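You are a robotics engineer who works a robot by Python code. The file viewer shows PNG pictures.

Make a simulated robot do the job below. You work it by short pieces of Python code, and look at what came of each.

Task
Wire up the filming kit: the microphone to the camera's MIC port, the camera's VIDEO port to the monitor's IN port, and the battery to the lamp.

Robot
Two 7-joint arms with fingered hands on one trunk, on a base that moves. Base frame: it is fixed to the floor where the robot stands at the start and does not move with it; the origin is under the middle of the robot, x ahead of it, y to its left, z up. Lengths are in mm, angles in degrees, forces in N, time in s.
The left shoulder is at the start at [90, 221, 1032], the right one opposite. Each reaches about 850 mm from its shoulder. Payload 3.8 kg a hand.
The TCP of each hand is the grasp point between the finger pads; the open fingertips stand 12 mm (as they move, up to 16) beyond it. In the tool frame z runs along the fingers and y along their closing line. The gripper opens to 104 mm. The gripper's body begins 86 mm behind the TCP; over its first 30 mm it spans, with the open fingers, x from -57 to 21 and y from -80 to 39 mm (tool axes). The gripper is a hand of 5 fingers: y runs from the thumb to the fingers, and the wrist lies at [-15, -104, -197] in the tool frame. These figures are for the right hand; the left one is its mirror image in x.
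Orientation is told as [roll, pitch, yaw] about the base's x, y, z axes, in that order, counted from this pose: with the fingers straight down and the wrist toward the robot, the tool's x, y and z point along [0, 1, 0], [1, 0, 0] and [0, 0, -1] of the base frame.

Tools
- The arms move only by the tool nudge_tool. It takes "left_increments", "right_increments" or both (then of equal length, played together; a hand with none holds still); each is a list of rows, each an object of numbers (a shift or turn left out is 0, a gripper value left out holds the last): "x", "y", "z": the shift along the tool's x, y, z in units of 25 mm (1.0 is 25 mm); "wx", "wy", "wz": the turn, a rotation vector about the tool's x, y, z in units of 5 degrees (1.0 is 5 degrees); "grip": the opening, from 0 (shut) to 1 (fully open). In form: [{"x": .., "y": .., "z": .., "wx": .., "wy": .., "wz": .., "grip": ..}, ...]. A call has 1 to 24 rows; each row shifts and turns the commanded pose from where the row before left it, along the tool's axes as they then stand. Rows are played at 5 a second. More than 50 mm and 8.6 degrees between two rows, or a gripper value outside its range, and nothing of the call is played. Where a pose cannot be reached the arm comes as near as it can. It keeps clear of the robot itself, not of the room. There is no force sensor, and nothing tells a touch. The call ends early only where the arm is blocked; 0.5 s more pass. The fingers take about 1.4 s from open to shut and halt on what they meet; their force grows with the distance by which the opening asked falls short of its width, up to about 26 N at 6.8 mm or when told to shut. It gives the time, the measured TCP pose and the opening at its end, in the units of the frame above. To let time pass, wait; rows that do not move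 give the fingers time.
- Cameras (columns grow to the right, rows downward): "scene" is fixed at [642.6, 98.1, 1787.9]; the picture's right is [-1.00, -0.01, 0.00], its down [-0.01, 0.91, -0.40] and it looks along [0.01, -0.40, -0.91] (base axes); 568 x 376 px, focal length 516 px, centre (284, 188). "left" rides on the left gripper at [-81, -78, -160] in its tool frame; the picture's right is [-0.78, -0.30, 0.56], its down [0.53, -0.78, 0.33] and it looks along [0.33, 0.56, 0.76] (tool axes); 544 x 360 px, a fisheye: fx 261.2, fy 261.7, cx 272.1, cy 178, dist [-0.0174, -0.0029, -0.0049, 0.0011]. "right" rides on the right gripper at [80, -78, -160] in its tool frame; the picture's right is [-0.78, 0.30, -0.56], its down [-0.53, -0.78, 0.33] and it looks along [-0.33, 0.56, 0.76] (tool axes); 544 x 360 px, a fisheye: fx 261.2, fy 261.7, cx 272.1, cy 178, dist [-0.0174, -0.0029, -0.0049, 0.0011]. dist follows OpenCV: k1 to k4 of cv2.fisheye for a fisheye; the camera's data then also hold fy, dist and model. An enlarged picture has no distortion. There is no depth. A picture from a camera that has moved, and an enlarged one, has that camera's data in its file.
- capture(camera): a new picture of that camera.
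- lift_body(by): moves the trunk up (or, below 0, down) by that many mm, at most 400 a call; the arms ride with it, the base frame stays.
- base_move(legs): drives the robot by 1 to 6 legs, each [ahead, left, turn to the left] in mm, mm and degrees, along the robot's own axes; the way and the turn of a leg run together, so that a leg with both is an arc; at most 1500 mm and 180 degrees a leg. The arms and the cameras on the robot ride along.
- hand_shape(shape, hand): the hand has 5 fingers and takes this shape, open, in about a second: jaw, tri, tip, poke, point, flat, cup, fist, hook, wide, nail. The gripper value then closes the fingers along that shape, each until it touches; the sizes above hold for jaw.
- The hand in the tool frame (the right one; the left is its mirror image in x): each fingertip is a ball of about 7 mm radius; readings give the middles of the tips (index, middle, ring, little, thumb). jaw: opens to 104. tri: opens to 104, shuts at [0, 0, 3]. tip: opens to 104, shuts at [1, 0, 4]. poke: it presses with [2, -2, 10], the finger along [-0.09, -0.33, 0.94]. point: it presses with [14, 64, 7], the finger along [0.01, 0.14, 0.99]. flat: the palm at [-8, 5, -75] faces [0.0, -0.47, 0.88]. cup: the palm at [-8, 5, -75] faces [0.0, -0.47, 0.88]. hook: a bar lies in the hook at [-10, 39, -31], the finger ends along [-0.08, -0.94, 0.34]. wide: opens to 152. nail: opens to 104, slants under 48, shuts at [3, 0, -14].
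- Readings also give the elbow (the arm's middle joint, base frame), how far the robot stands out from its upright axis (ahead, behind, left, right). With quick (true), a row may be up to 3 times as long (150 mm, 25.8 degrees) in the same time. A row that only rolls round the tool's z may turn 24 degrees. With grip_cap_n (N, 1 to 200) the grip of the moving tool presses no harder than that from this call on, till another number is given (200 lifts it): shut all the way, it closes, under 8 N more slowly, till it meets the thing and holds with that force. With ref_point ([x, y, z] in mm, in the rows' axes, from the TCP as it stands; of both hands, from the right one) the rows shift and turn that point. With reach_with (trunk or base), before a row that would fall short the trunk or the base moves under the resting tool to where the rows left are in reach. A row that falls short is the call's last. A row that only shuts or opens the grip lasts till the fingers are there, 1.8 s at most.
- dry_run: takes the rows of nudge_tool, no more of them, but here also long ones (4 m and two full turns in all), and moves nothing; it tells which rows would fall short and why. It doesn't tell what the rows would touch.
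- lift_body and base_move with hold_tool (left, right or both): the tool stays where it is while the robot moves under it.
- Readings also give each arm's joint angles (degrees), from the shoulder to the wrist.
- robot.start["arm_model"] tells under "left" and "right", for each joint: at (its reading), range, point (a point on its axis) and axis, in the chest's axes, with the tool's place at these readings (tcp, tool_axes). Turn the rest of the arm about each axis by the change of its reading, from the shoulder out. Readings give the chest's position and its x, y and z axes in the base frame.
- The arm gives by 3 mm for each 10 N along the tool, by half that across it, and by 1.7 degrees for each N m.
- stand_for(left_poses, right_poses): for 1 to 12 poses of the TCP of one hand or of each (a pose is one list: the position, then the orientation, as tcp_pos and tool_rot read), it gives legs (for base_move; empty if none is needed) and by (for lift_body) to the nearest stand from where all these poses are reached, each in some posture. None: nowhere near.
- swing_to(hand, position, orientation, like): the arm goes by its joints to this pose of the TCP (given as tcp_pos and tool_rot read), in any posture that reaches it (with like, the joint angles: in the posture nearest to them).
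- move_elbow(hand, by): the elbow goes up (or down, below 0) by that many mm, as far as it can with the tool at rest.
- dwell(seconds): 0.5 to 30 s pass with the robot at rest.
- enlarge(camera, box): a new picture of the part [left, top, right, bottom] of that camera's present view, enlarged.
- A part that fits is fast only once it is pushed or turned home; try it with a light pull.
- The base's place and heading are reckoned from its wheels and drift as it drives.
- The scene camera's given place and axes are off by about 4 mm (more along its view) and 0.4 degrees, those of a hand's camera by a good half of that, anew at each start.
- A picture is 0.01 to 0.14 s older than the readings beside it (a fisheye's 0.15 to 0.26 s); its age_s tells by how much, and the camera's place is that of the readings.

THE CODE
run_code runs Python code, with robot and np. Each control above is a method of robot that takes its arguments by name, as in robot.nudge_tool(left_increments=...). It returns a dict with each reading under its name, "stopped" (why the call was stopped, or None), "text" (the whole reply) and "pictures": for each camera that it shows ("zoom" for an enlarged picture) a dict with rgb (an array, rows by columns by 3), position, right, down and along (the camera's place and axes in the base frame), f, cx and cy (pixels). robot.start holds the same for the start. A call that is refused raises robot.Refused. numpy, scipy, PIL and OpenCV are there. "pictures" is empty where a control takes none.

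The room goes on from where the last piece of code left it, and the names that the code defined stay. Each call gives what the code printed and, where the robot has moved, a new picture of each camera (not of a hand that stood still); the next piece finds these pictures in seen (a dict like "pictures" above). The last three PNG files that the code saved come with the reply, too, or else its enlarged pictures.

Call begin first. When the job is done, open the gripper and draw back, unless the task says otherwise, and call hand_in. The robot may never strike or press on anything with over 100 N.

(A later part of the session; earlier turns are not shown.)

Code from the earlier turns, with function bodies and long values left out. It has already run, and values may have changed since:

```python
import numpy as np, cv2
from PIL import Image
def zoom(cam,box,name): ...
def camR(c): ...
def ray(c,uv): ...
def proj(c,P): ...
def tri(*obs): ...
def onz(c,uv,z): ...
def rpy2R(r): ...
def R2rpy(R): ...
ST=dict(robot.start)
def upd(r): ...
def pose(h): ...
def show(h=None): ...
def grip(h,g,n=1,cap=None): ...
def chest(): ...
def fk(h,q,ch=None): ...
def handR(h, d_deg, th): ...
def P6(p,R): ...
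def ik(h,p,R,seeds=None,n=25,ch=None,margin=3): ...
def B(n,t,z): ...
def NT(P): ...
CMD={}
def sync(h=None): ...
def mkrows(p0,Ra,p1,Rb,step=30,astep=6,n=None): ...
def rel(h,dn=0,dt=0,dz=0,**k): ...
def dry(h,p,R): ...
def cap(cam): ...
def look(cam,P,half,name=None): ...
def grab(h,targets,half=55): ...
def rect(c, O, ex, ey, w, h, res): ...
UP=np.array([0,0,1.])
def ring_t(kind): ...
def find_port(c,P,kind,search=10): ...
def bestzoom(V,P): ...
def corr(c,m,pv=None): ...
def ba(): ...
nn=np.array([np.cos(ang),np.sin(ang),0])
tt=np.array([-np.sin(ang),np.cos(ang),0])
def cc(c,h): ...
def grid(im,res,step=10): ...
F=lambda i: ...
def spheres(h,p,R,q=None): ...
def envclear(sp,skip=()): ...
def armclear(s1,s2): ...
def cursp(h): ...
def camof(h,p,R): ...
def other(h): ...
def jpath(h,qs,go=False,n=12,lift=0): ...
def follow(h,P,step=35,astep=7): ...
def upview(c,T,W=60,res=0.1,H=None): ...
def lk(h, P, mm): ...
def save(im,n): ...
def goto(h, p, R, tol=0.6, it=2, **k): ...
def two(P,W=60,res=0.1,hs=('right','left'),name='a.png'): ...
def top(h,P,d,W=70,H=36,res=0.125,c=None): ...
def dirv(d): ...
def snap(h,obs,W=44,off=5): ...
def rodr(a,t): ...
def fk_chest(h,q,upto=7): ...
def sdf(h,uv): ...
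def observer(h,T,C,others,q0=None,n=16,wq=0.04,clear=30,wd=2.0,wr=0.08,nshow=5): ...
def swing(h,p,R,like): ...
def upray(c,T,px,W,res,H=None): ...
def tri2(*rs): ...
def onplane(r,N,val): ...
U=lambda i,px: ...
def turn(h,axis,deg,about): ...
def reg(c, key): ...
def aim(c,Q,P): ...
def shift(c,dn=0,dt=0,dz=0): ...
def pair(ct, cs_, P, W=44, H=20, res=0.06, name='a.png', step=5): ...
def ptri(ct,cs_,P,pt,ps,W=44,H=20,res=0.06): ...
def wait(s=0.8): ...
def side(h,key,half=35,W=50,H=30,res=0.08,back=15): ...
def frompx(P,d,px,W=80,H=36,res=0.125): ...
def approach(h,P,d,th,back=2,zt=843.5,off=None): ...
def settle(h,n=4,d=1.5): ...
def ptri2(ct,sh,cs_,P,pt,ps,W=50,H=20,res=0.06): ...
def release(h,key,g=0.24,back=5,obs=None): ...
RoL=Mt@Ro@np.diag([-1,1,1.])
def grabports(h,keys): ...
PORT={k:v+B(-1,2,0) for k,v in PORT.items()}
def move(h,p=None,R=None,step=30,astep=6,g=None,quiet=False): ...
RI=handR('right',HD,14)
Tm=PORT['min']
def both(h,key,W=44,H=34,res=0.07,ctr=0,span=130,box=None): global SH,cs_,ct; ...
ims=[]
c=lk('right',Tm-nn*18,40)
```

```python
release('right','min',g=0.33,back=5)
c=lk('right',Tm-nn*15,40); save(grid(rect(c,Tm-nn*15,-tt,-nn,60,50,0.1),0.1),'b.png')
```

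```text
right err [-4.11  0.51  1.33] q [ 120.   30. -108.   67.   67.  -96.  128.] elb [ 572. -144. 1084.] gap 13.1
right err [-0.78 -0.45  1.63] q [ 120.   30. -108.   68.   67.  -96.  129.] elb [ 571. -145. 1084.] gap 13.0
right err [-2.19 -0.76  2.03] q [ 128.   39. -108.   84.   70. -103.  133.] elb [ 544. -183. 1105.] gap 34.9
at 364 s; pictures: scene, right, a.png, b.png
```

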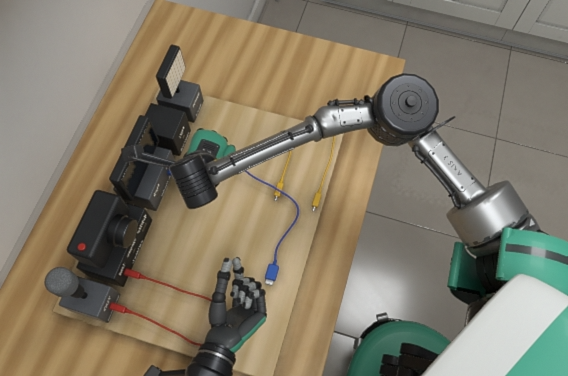

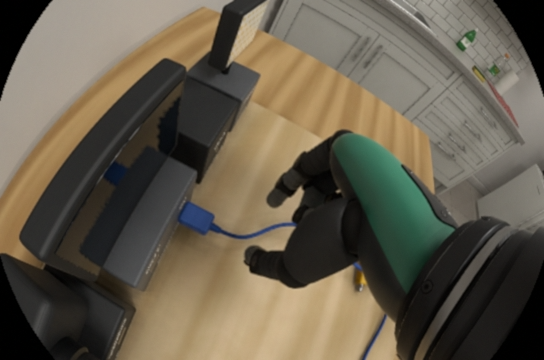

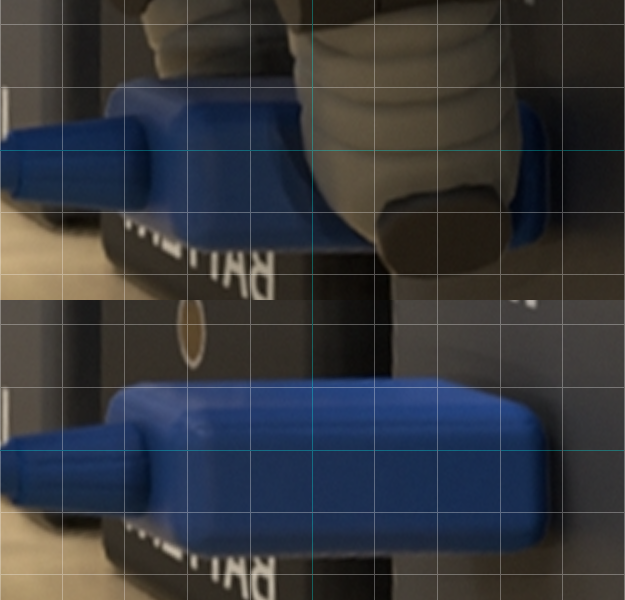

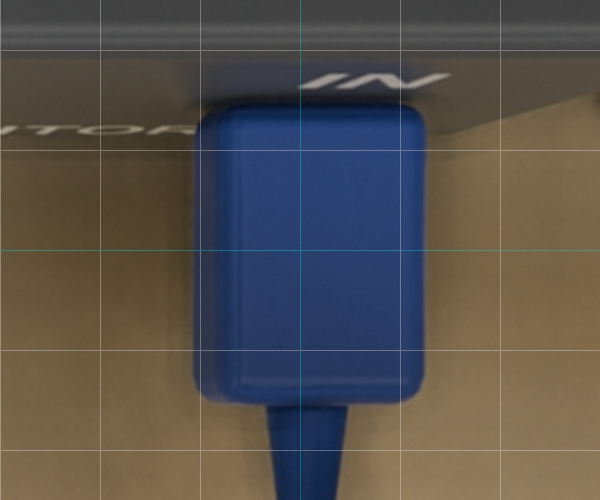

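```python
move('left',B(650,280,965),RoL)
b2=B(683,48,840)
move('right',B(800,-30,925),handR('right',25,14))
move('right',b2+B(-10,-20,65),handR('right',72,14)); wait()
print(armclear(cursp('left'),cursp('right')))
save(top('right',b2,72,W=80,H=70),'a.png')
```

```text
left err [-5.04  1.19  2.6 ] q [101.  84. -90. 129. -19.  48. -54.] elb [ 364.  709. 1022.] gap 10.3
right err [-1.9  -2.72  1.9 ] q [ 134.   58. -106.  116.   66.  -88.  110.] elb [ 477. -253. 1103.] gap 34.9
right err [-0.03 -1.41  1.5 ] q [ 131.   81. -101.  142.   74.  -68.   72.] elb [ 382. -307. 1056.] gap 34.9
(np.float64(205.6), 4, 8)
at 372 s; pictures: scene, right, left, a.png
```

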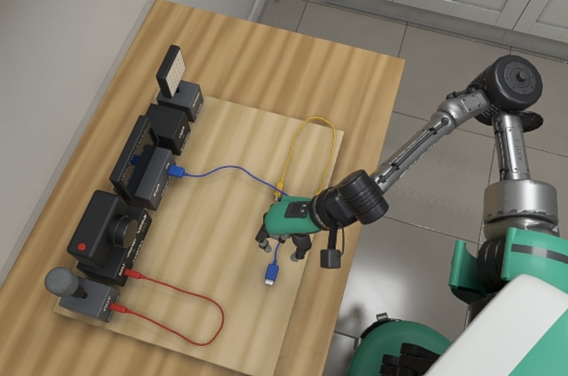

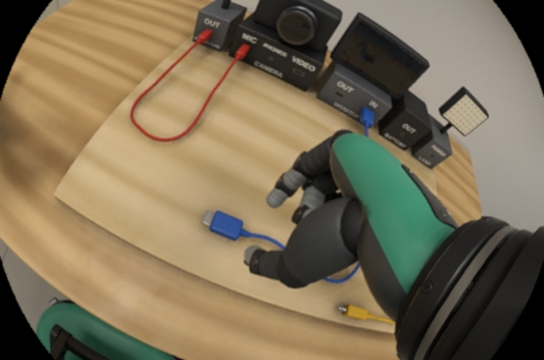

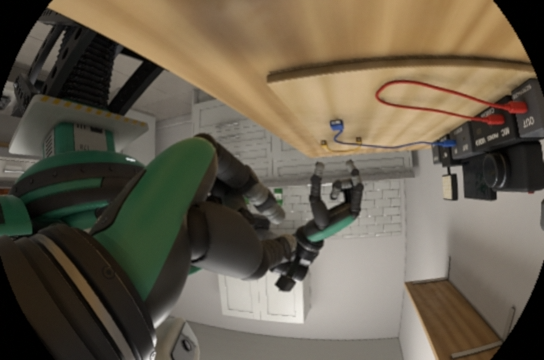

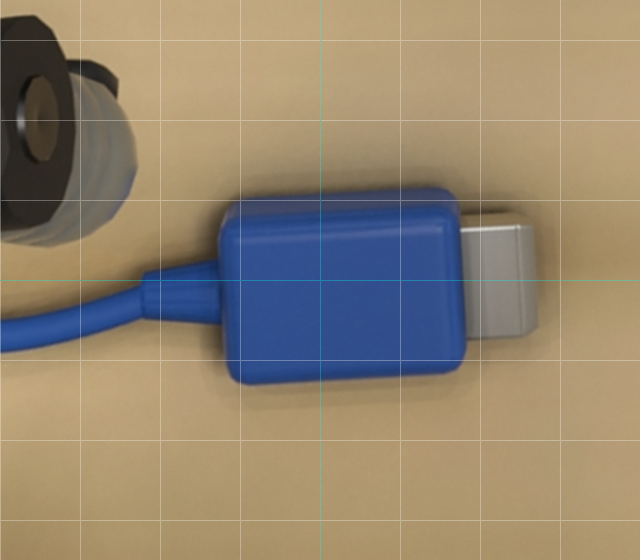

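```python
b2=frompx(b2,72,(343,286),H=70); print(NT(b2))
grip('right',0.29,n=2)
pT,RB=approach('right',b2,75.2,14,back=3); print(pT)
settle('right',2); wait(0.6)
cs=two(b2,W=70,hs=('left','right'))
```

```text
[683.9   50.91 840.  ]
right at [ 670.4 -148.   852.6] [684.97  46.47 852.6 ] e [ 0.15 -0.11  1.14] q [ 124.   76. -107.  140.   63.  -60.   75.] elb [ 406. -298. 1055.] gap 32.3
[ 670.28 -147.85  846.46]
z 849.0 cmd 848.0
z 847.8 cmd 846.5
at 377 s; pictures: scene, right, a.png
```

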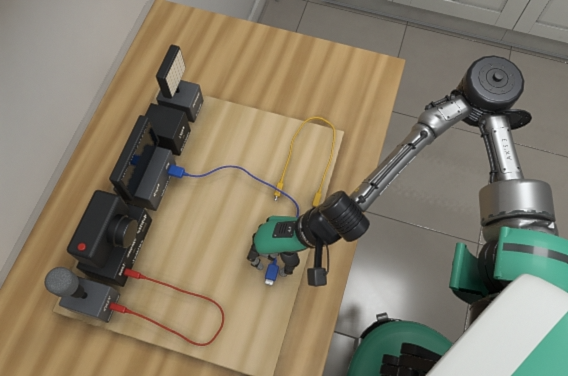

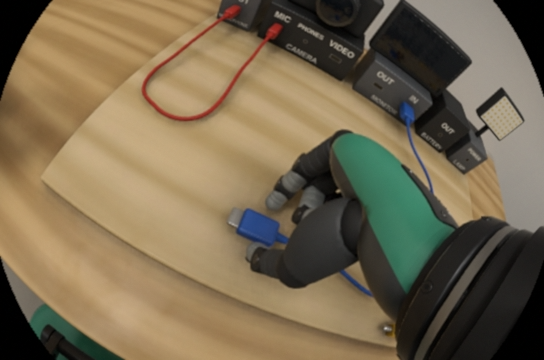

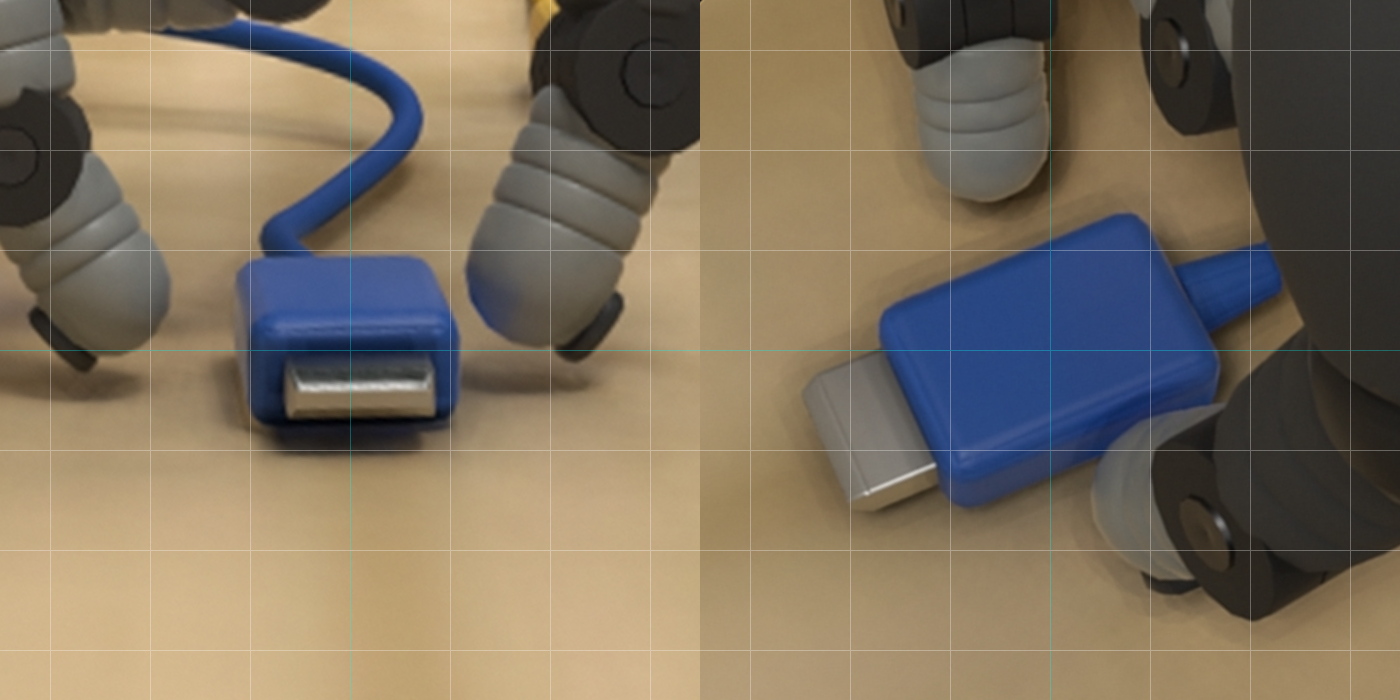

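```python
rel('right',dn=-2.4,dz=-2.0,quiet=True,step=1.5); wait(0.6); ims=[snap('right','left',W=50)]; print(pose('right')[0])
grip('right',0,n=2,cap=5); wait(0.5)
rel('right',dz=6,step=3); wait(0.5); ims.append(snap('right','left',W=50))
grip('right',0,n=2,cap=8); wait(2); ims.append(snap('right','left',W=50)); print(ST['right_fingertips'])
save(np.hstack(ims),'a.png')
```

```text
[ 669.3 -147.1  847. ]
right err [-2.99  1.49  1.72] q [ 124.   76. -106.  140.   63.  -61.   75.] elb [ 408. -297. 1053.] gap 18.4
[[0.9, 15.2, 4.2], [-8.5, -3.3, -59.5], [-25.0, -3.7, -65.4], [-37.3, -4.9, -69.6], [0.8, -16.5, 3.3]]
at 385 s; pictures: scene, right, a.png
```

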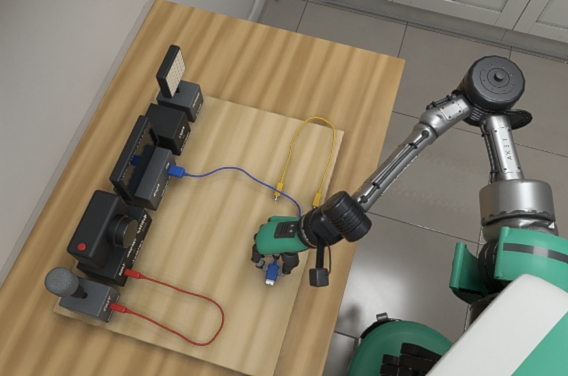

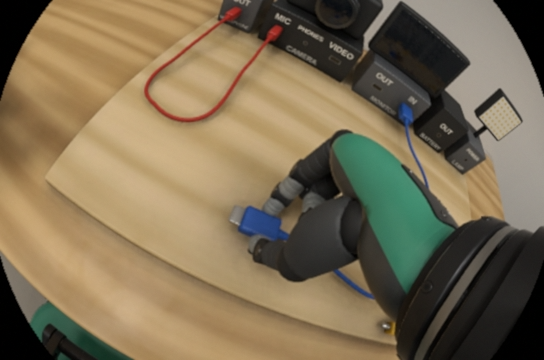

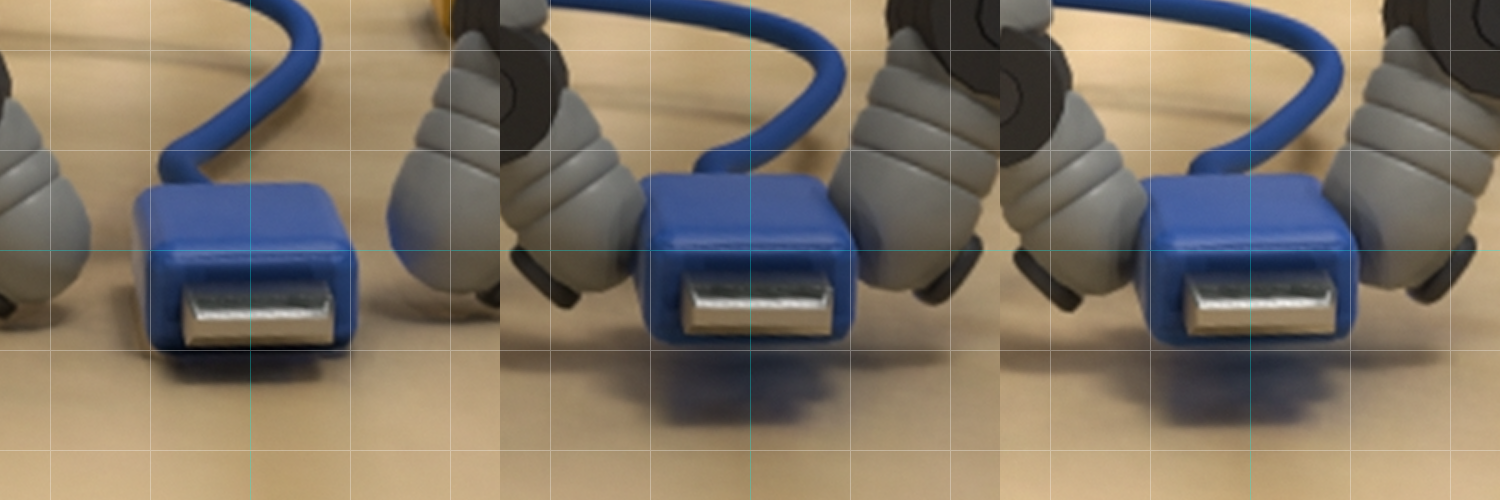

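```python
rel('right',dz=30,step=8)
Tm=PORT['video']; print(NT(Tm))
for p,R in [(B(750,60,885),handR('right',45,14)),(B(820,55,880),handR('right',10,14)),(B(876,43.4,866.5),RI)]: move('right',p,R,step=12,astep=4)
print(robot.dry_run(right_increments=mkrows(*CMD['right'],B(930,43.4,866),RI,n=6))['text'][:200])
p1=B(742,195,952)
sol=ik('left',p1,RoL,seeds=[np.array([105,60,-95,110,-20,35,-50.])]); sp=spheres('left',p1,RoL,sol[0][0]); print(sol,armclear(cursp('right'),sp),envclear(sp))
move('left',p1,RoL,step=25); wait()
cs_=lk('left',Tm-nn*30,48); raw=cs_; cs_,d,s=reg(cs_,'video'); print(d,s); SH=NT(cs_['position']-raw['position'])
ct=lk('right',Tm-nn*30,50); print(NT(ct['position']))
pair(ct,cs_,Tm,W=80,H=34,res=0.08)
c2=lk('right',Tm-tt*40,90); save(grid(rect(c2,Tm-tt*55-nn*10,-tt,-nn,180,60,0.15),0.15),'b.png')
```

```text
right err [-2.26 -1.    1.82] q [ 127.   76. -102.  139.   70.  -64.   73.] elb [ 403. -301. 1057.] gap 17.5
[936.78  43.43 862.5 ]
right err [-3.29  0.49  1.8 ] q [ 129.   55. -105.  128.   62.  -81.  109.] elb [ 492. -245. 1098.] gap 17.8
right err [-1.81  0.18  2.9 ] q [ 124.   35. -104.  103.   67.  -98.  134.] elb [ 555. -165. 1106.] gap 17.6
right err [0.47 0.3  2.1 ] q [ 119.   20. -106.   74.   72. -105.  144.] elb [ 587.  -94. 1092.] gap 17.6
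every row is in reach
right fingertips at the last pose, as now bent (base frame): [[900.0, -234.0, 864.0], [882.0, -211.0, 923.0], [865.0, -205.0, 925.0], [853.0, -200.0, 927.0], [908.0, -204.0, 865.
[(array([102.03,  57.22, -93.73, 107.94, -17.84,  40.77, -54.46]), array([ 652.67,  485.92, 1018.1 ]))] (np.float64(68.3), 5, 4) (np.float64(49.0), (2, 10))
left err [-1.07  0.1   3.6 ] q [ 99.  58. -90. 109. -21.  41. -52.] elb [ 491.  650. 1012.] gap 10.3
[ 0.   -3.37  0.08] 0.7709237933158875
[ 914.58  122.14 1042.46]
at 397 s; pictures: scene, right, left, a.png, b.png
```

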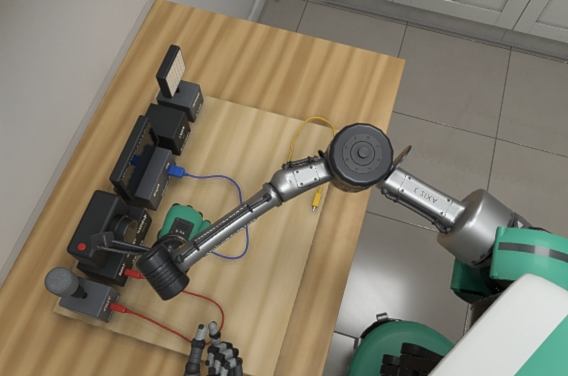

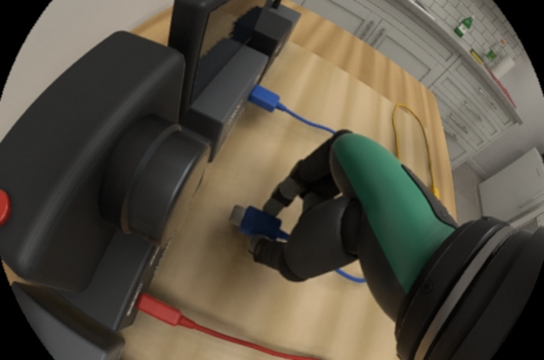

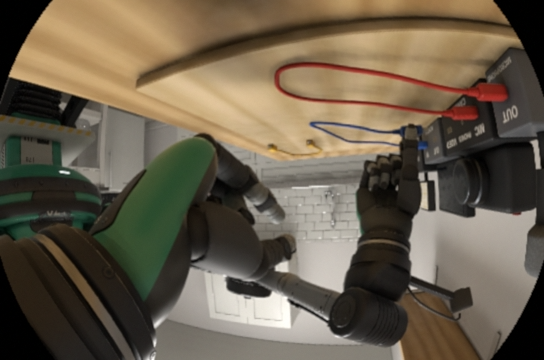

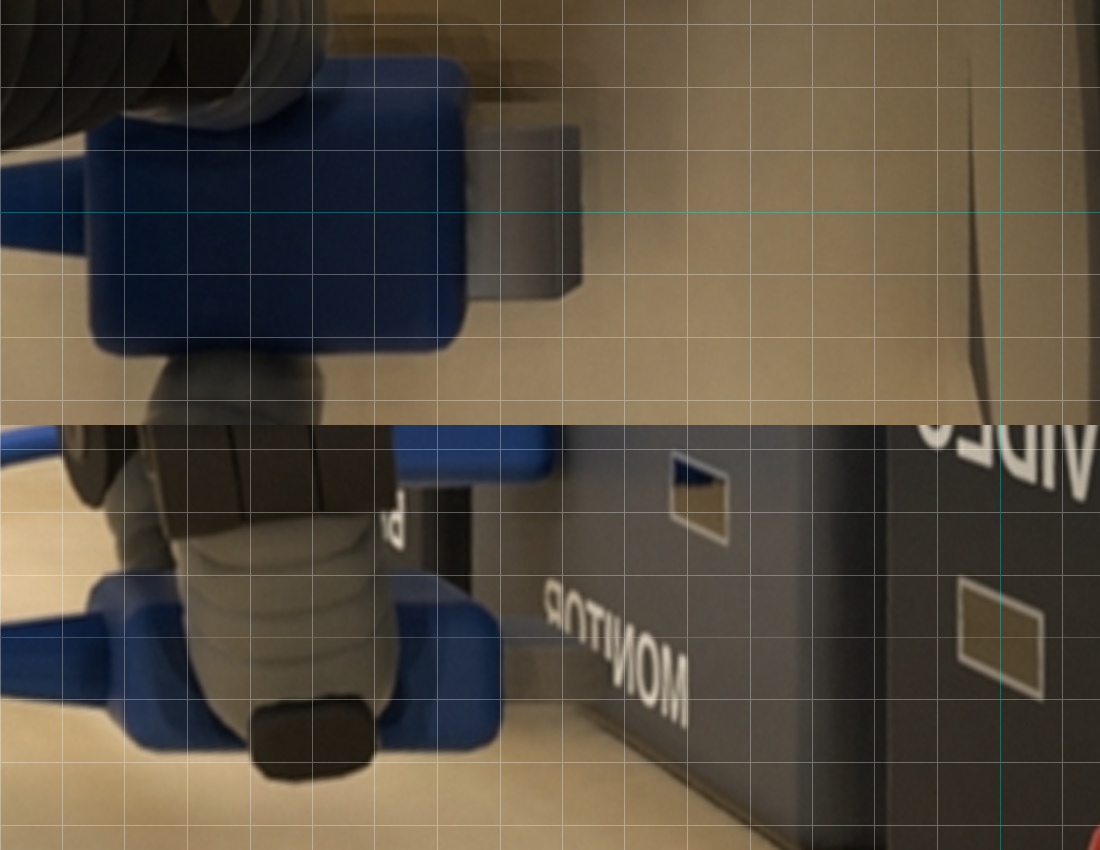

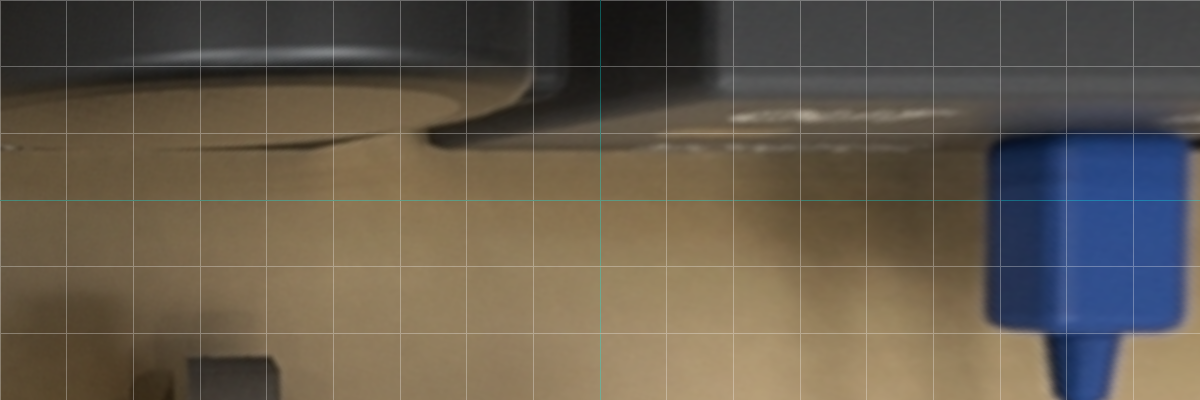

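```python
c3=lk('right',PORT['mic']-nn*15,30); save(grid(rect(c3,PORT['mic']-nn*18,-tt,-nn,40,50,0.08),0.08,5),'b.png')
```

```text
at 397 s; pictures: b.png
```

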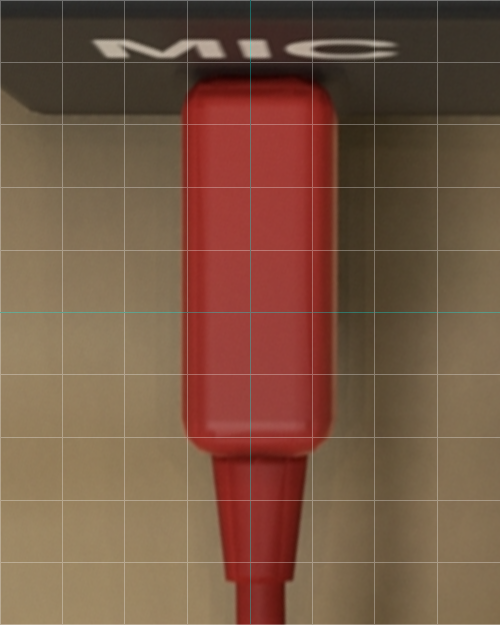

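```python
X=ptri2(ct,(-0.9,1.3,0),cs_,Tm,(582,200),(574,657),W=80,H=34,res=0.08)
turn('right',UP,-0.5,X)
d=NT(Tm-X); rel('right',dn=d[0]-13,dt=d[1],dz=d[2],step=5); wait()
def vid():
    global cs_,ct,SH
    raw=lk('left',Tm-nn*18,36); cs_,d,s=reg(raw,'video'); print(d,s)
    if s>0.55: SH=NT(cs_['position']-raw['position'])
    else: cs_=shift(raw,*SH)
    ct=lk('right',Tm-nn*18,36); pair(ct,cs_,Tm,W=56,H=34,res=0.07)
    a=lk('right',PORT['mic']-nn*15,30); b=lk('right',PORT['min']-nn*15,35)
    save(np.hstack([grid(rect(c,PORT[k]-nn*18,-tt,-nn,40,50,0.1),0.1,5) for c,k in ((a,'mic'),(b,'min'))]),'b.png')
vid()
```

```text
rel port [-34.46   1.66  -1.3 ] miss 0.09
right err [-1.65 -1.18  3.5 ] q [ 119.   20. -106.   74.   73. -105.  145.] elb [ 588.  -94. 1091.] gap 17.6
right err [-2.89  0.47  2.7 ] q [ 118.   17. -106.   67.   72. -104.  141.] elb [ 593.  -79. 1086.] gap 17.7
[-0.   -3.23  0.23] 0.7349008917808533
at 399 s; pictures: scene, right, a.png, b.png
```

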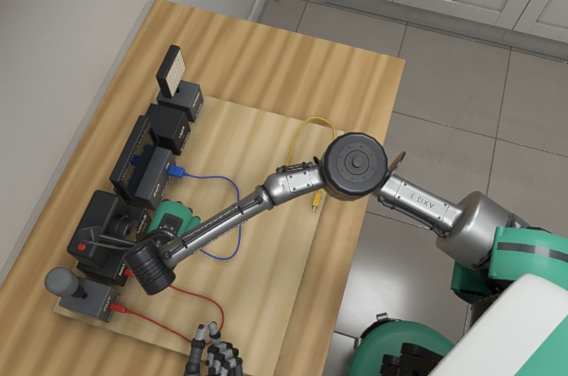

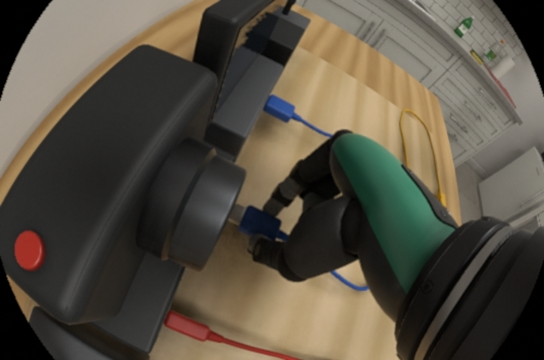

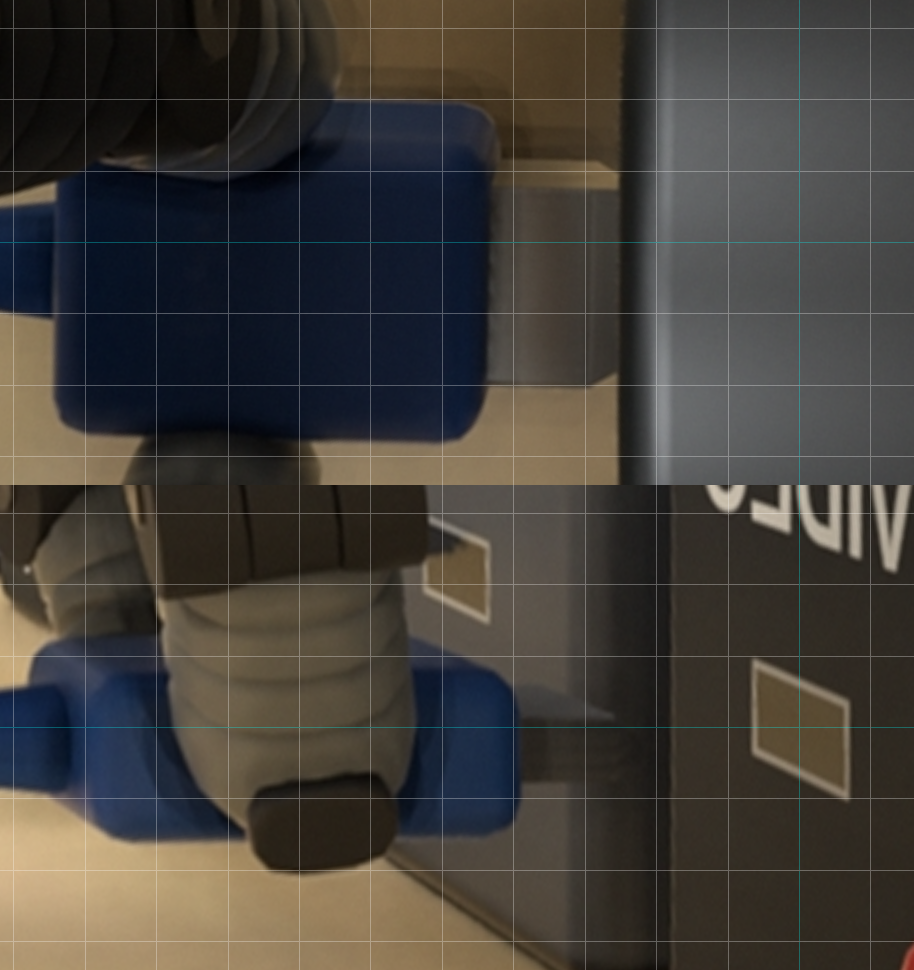

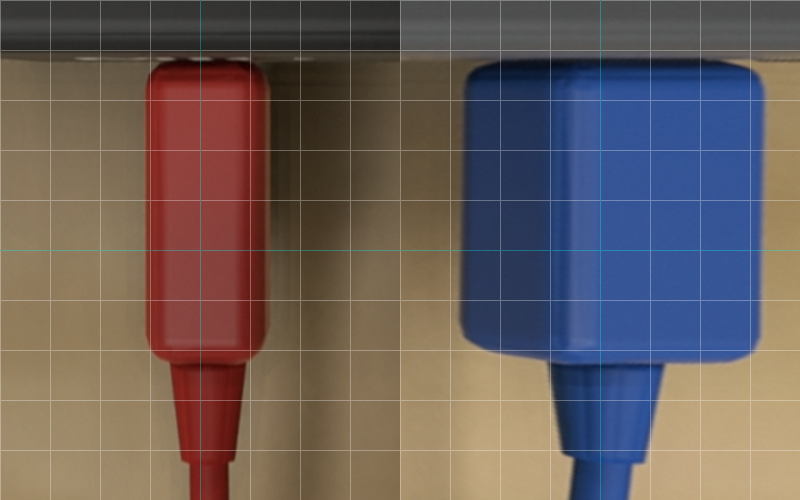

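```python
turn('right',UP,1.0,Tm-nn*13)
rel('right',dn=7,dt=1.1,dz=0.1,step=2); wait(0.8); vid()
```

```text
right err [-2.68 -0.25  1.1 ] q [ 118.   17. -106.   68.   71. -103.  140.] elb [ 593.  -80. 1088.] gap 17.7
right err [-2.09 -0.59  2.1 ] q [ 118.   16. -106.   65.   71. -102.  139.] elb [ 594.  -72. 1084.] gap 17.7
[ 0.   -3.37  0.08] 0.7025693655014038
at 402 s; pictures: scene, right, a.png, b.png
```

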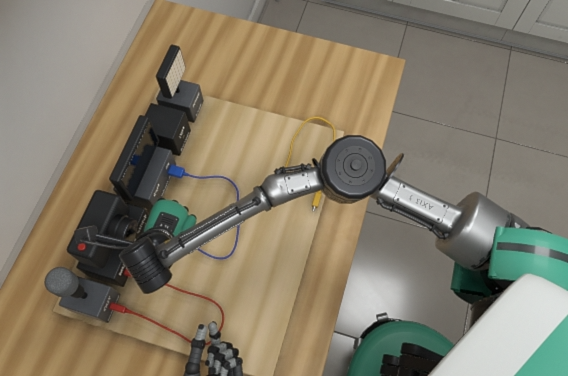

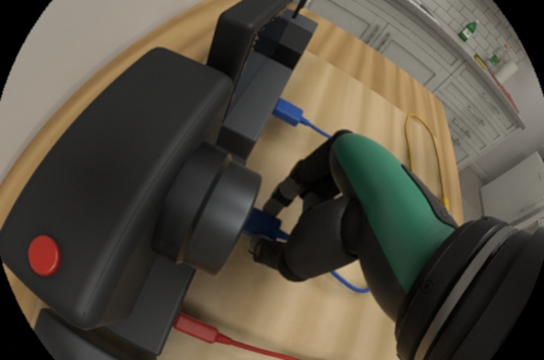

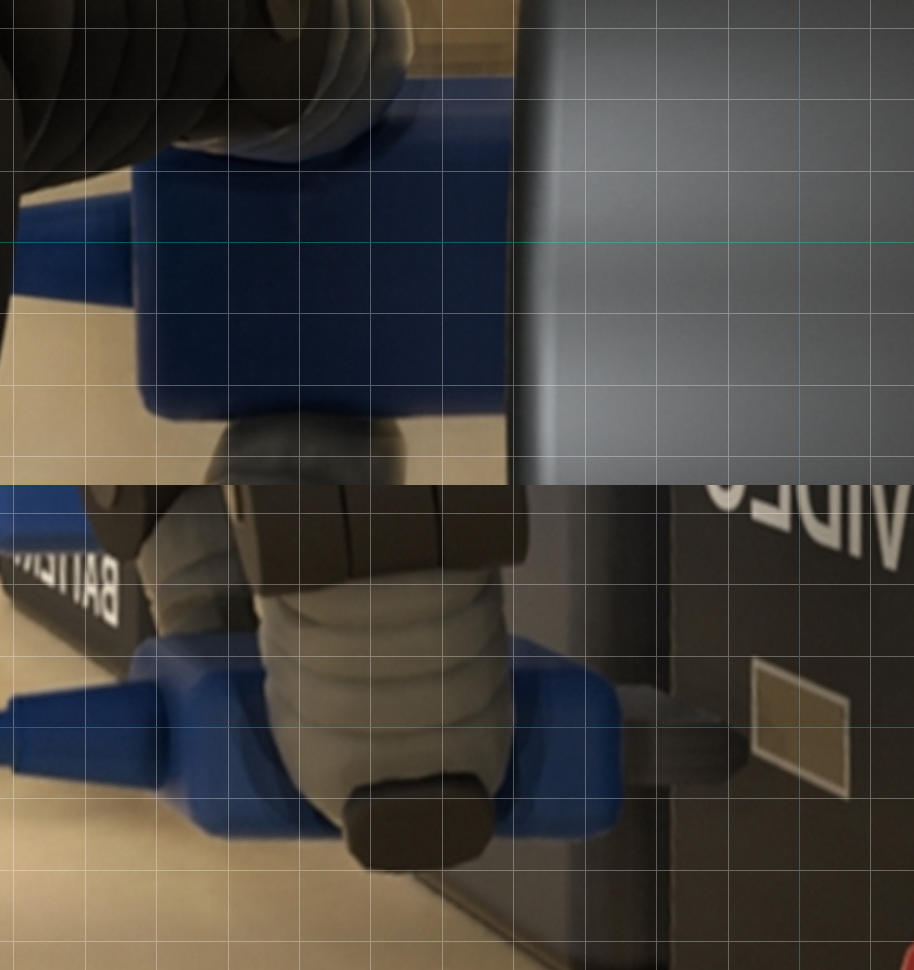

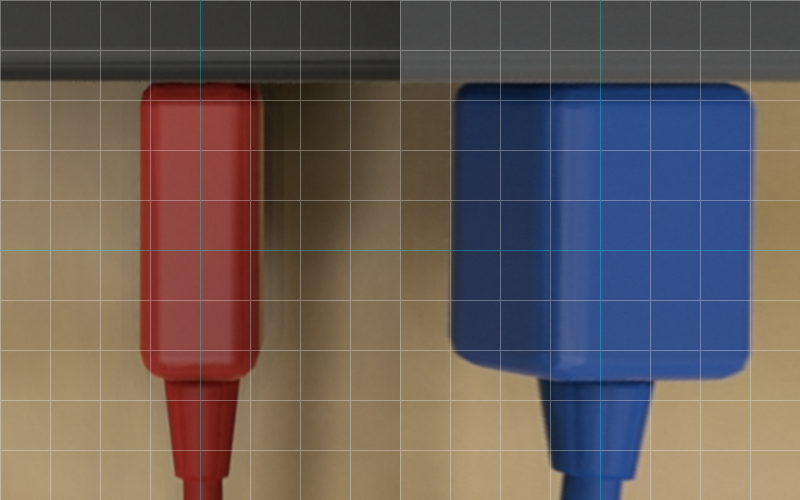

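```python
rel('right',dn=6,dz=0.1,step=1.5); wait(0.6); ims=[side('left','video',H=26)]
rel('right',dn=4,step=1); wait(0.6); ims.append(side('left','video',H=26))
save(np.vstack(ims),'a.png')
```

```text
right err [-1.2 -1.7  2.8] q [ 118.   15. -105.   62.   71. -102.  138.] elb [ 596.  -69. 1083.] gap 17.7
right err [-2.19 -0.6   2.  ] q [ 118.   14. -105.   61.   70. -102.  137.] elb [ 595.  -66. 1084.] gap 17.5
at 405 s; pictures: scene, right, a.png
```

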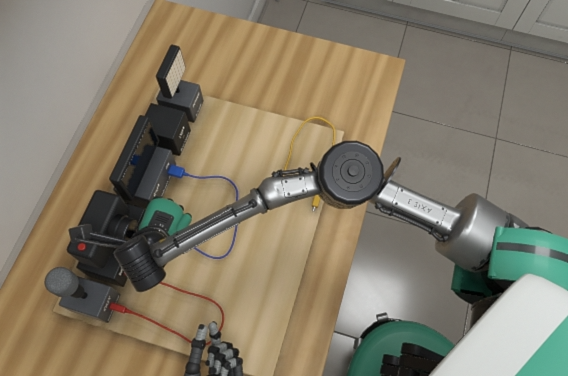

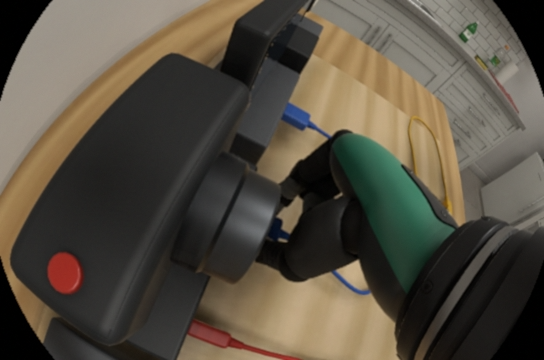

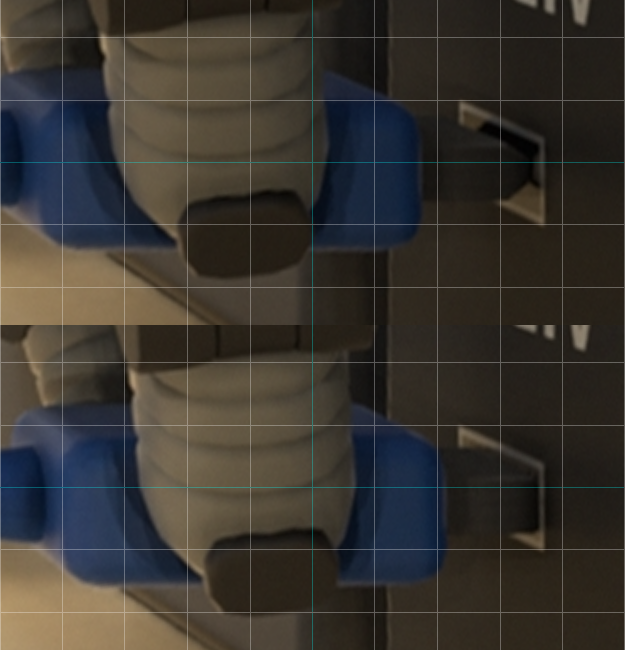

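```python
rel('right',dn=2.5,step=1); wait(0.5); ims=[side('left','video',H=24)]
grip('right',0,n=2,cap=16)
for d in (2.5,2,2):
    rel('right',dn=d,step=1); wait(0.6); ims.append(side('left','video',H=24))
save(np.vstack(ims),'a.png')
```

```text
right err [-2.71 -2.01  2.8 ] q [ 117.   14. -105.   60.   70. -102.  136.] elb [ 596.  -63. 1082.] gap 17.5
right err [-4.37  0.12  2.5 ] q [ 117.   13. -105.   59.   70. -102.  136.] elb [ 595.  -61. 1081.] gap 16.1
right err [-6.81  0.19  3.8 ] q [ 117.   13. -105.   58.   70. -102.  136.] elb [ 593.  -57. 1080.] gap 15.9
right err [-6.55 -0.08  3.6 ] q [ 117.   12. -105.   58.   70. -101.  135.] elb [ 600.  -58. 1081.] gap 15.9
at 411 s; pictures: scene, right, a.png
```

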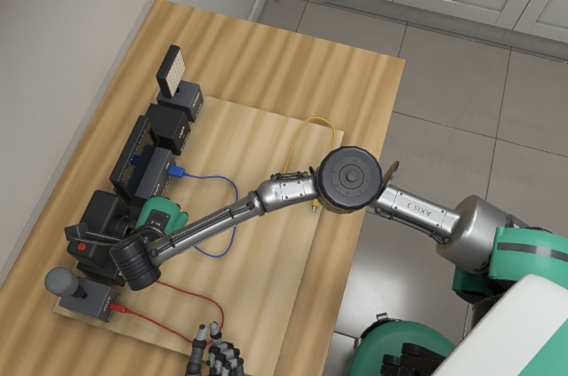

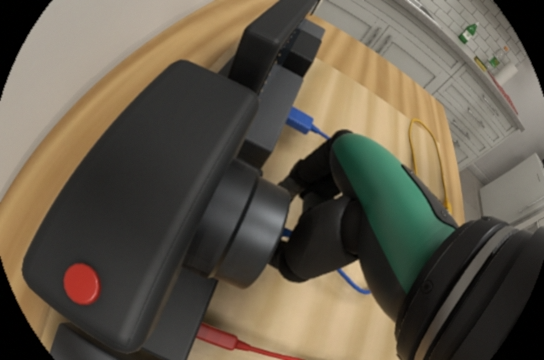

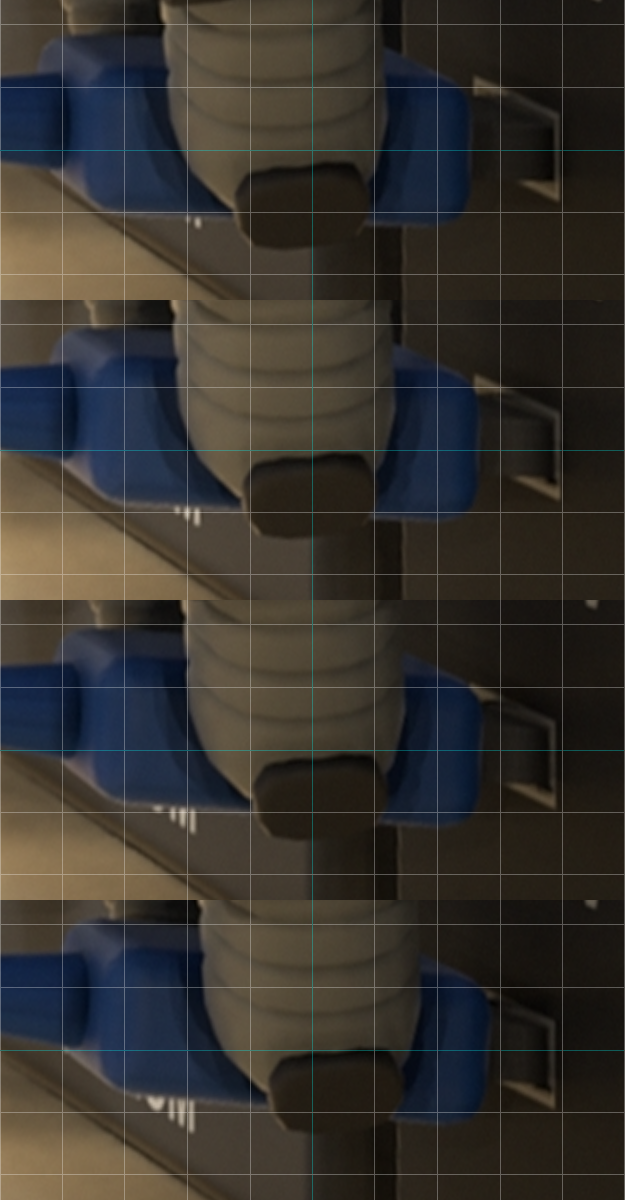

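```python
rel('right',dn=-1,dz=-2.0,step=1); wait(0.6); ims=[side('left','video',H=24)]
rel('right',dn=2,step=1); wait(0.6); ims.append(side('left','video',H=24))
save(np.vstack(ims),'a.png')
```

```text
right err [-6.38 -0.43  3.1 ] q [ 117.   12. -105.   58.   70. -101.  135.] elb [ 601.  -58. 1078.] gap 15.8
right err [-4.06  0.11  4.5 ] q [ 117.   12. -105.   57.   70. -101.  135.] elb [ 597.  -55. 1078.] gap 15.8
at 414 s; pictures: scene, right, a.png
```

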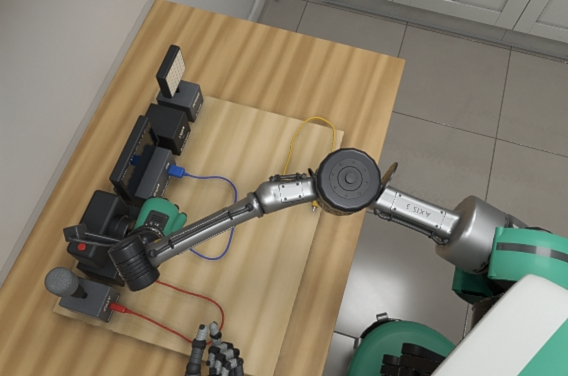

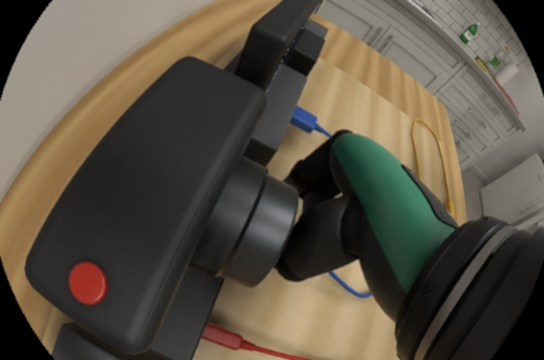

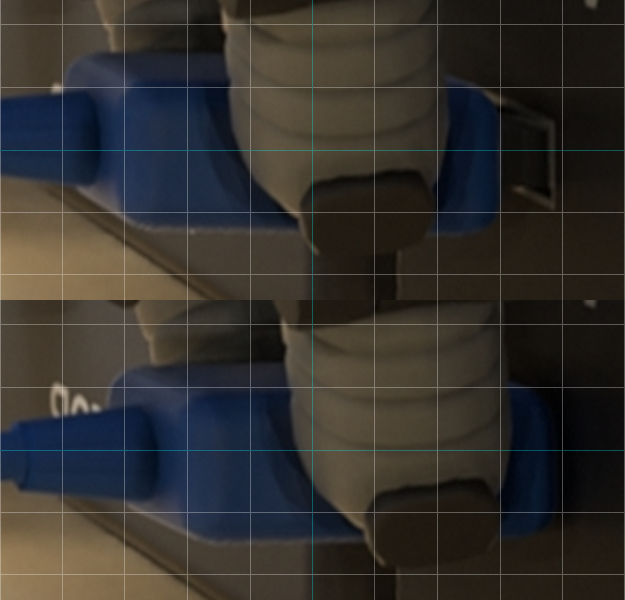

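```python
rel('right',dn=1.5,step=1); wait(0.6); i0=side('left','video',H=24)
release('right','video',g=0.3,back=4)
save(np.vstack([i0,np.array(Image.open('a.png'))]),'a.png')
```

```text
right err [-6.03  0.29  3.9 ] q [ 117.   12. -105.   56.   70. -101.  135.] elb [ 599.  -55. 1075.] gap 15.8
right err [-2.83 -0.16  3.7 ] q [ 117.   12. -105.   58.   70. -101.  135.] elb [ 599.  -57. 1081.] gap 15.8
right err [-1.31 -1.03  2.1 ] q [ 117.   13. -105.   58.   70. -101.  136.] elb [ 597.  -58. 1078.] gap 18.5
right err [-2.94 -1.3   1.7 ] q [ 125.   21. -106.   76.   76. -107.  143.] elb [ 580.  -96. 1118.] gap 29.8
at 425 s; pictures: scene, right, a.png
```

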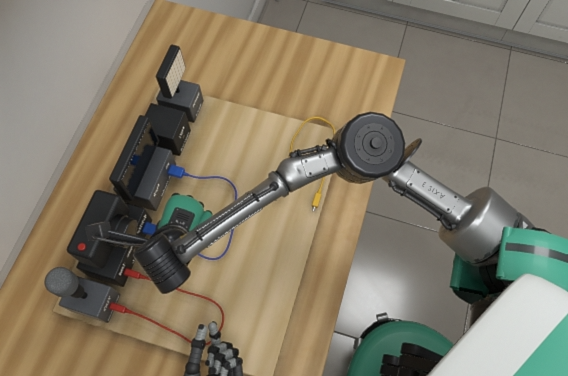

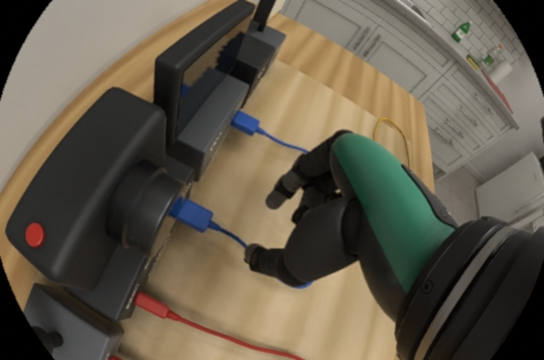

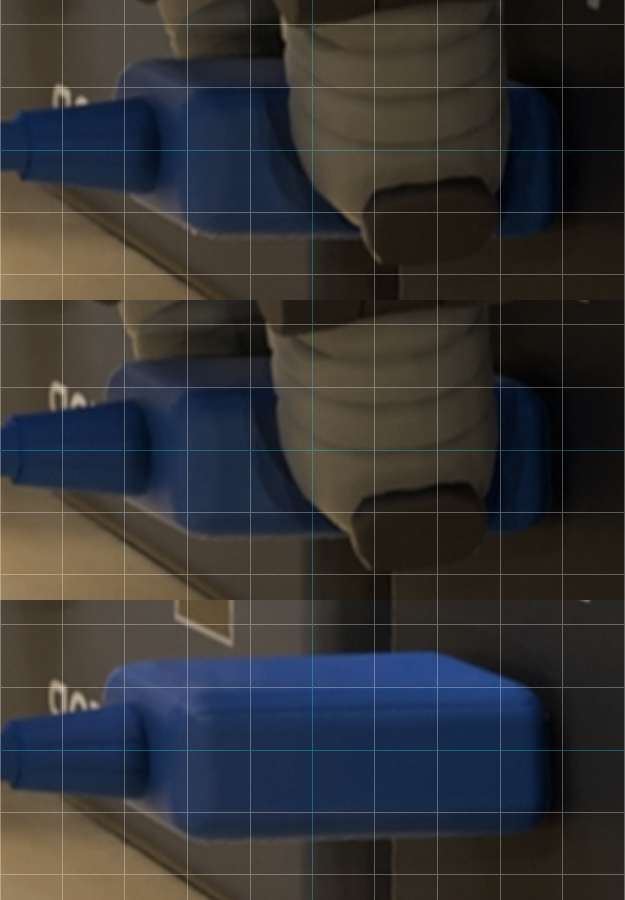

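```python
y1=B(742,-122,840.5)
move('right',B(810,-50,930),handR('right',25,14))
move('right',y1+B(-10,-22,65),handR('right',76,14),g=0.24)
move('left',B(660,110,965),RoL); wait()
print(armclear(cursp('left'),cursp('right')))
c=lk('right',B(700,-122,840),75); save(grid(rect(c,B(700,-122,840.5),-tt,-nn,100,130,0.15),0.15),'b.png')
save(top('right',y1,76,W=80,H=40),'a.png')
```

```text
right err [-1.29  0.28  0.4 ] q [ 135.   59. -108.  113.   67.  -86.  107.] elb [ 470. -258. 1107.] gap 29.8
right err [-2.44 -3.    0.9 ] q [ 132.   94. -104.  117.   91.  -62.   26.] elb [ 322. -317. 1027.] gap 25.6
left err [-3.06 -2.03  2.2 ] q [108.  52. -97. 126. -28.  20. -39.] elb [ 510.  631. 1034.] gap 10.3
(np.float64(209.0), 4, 8)
at 432 s; pictures: scene, right, left, b.png, a.png
```

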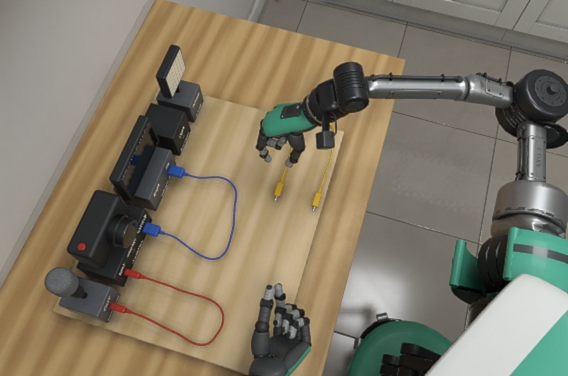

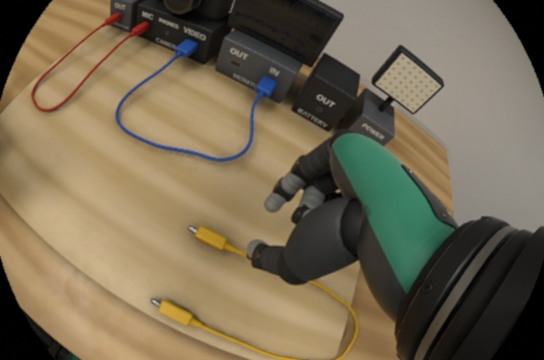

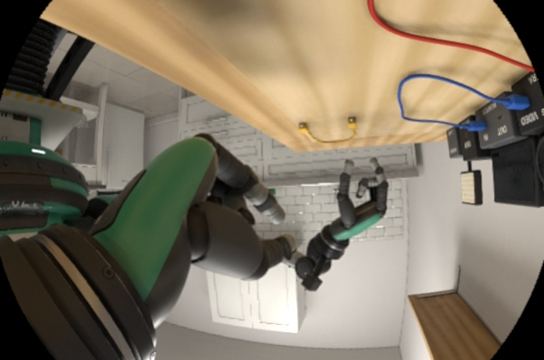

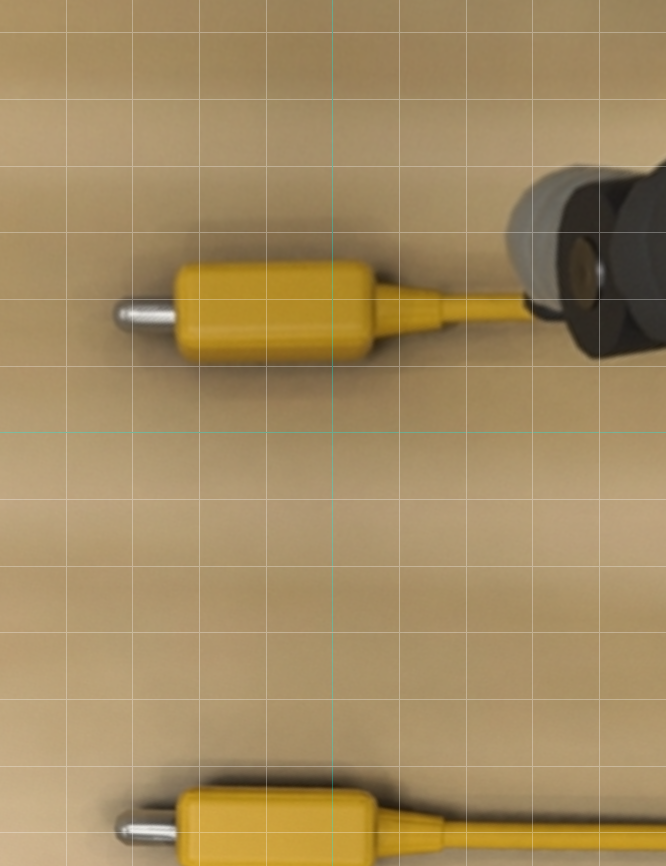

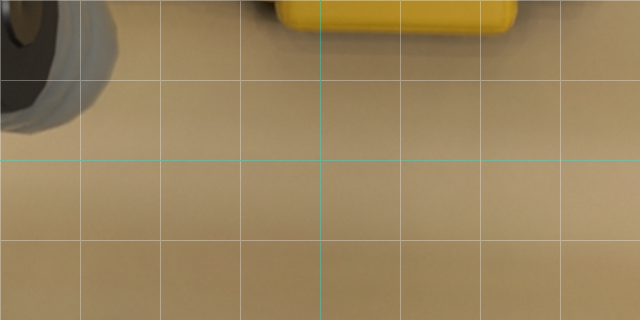

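```python
y1=B(718.2,-113.5,840.5)
pT,RB=approach('right',y1-nn*1.5,74.7,12,back=3); print(pT)
settle('right',2); wait(0.6)
cs=two(y1,W=60,hs=('left','right'))
```

```text
right at [ 656.1 -314.5  851.2] [ 718.06 -117.34  851.2 ] e [ 0.48  0.4  -0.31] q [ 126.   95. -107.  125.   80.  -56.   36.] elb [ 316. -317. 1025.] gap 25.6
[ 655.52 -314.75  846.51]
z 849.8 cmd 850.8
z 849.4 cmd 849.3
at 437 s; pictures: scene, right, a.png
```

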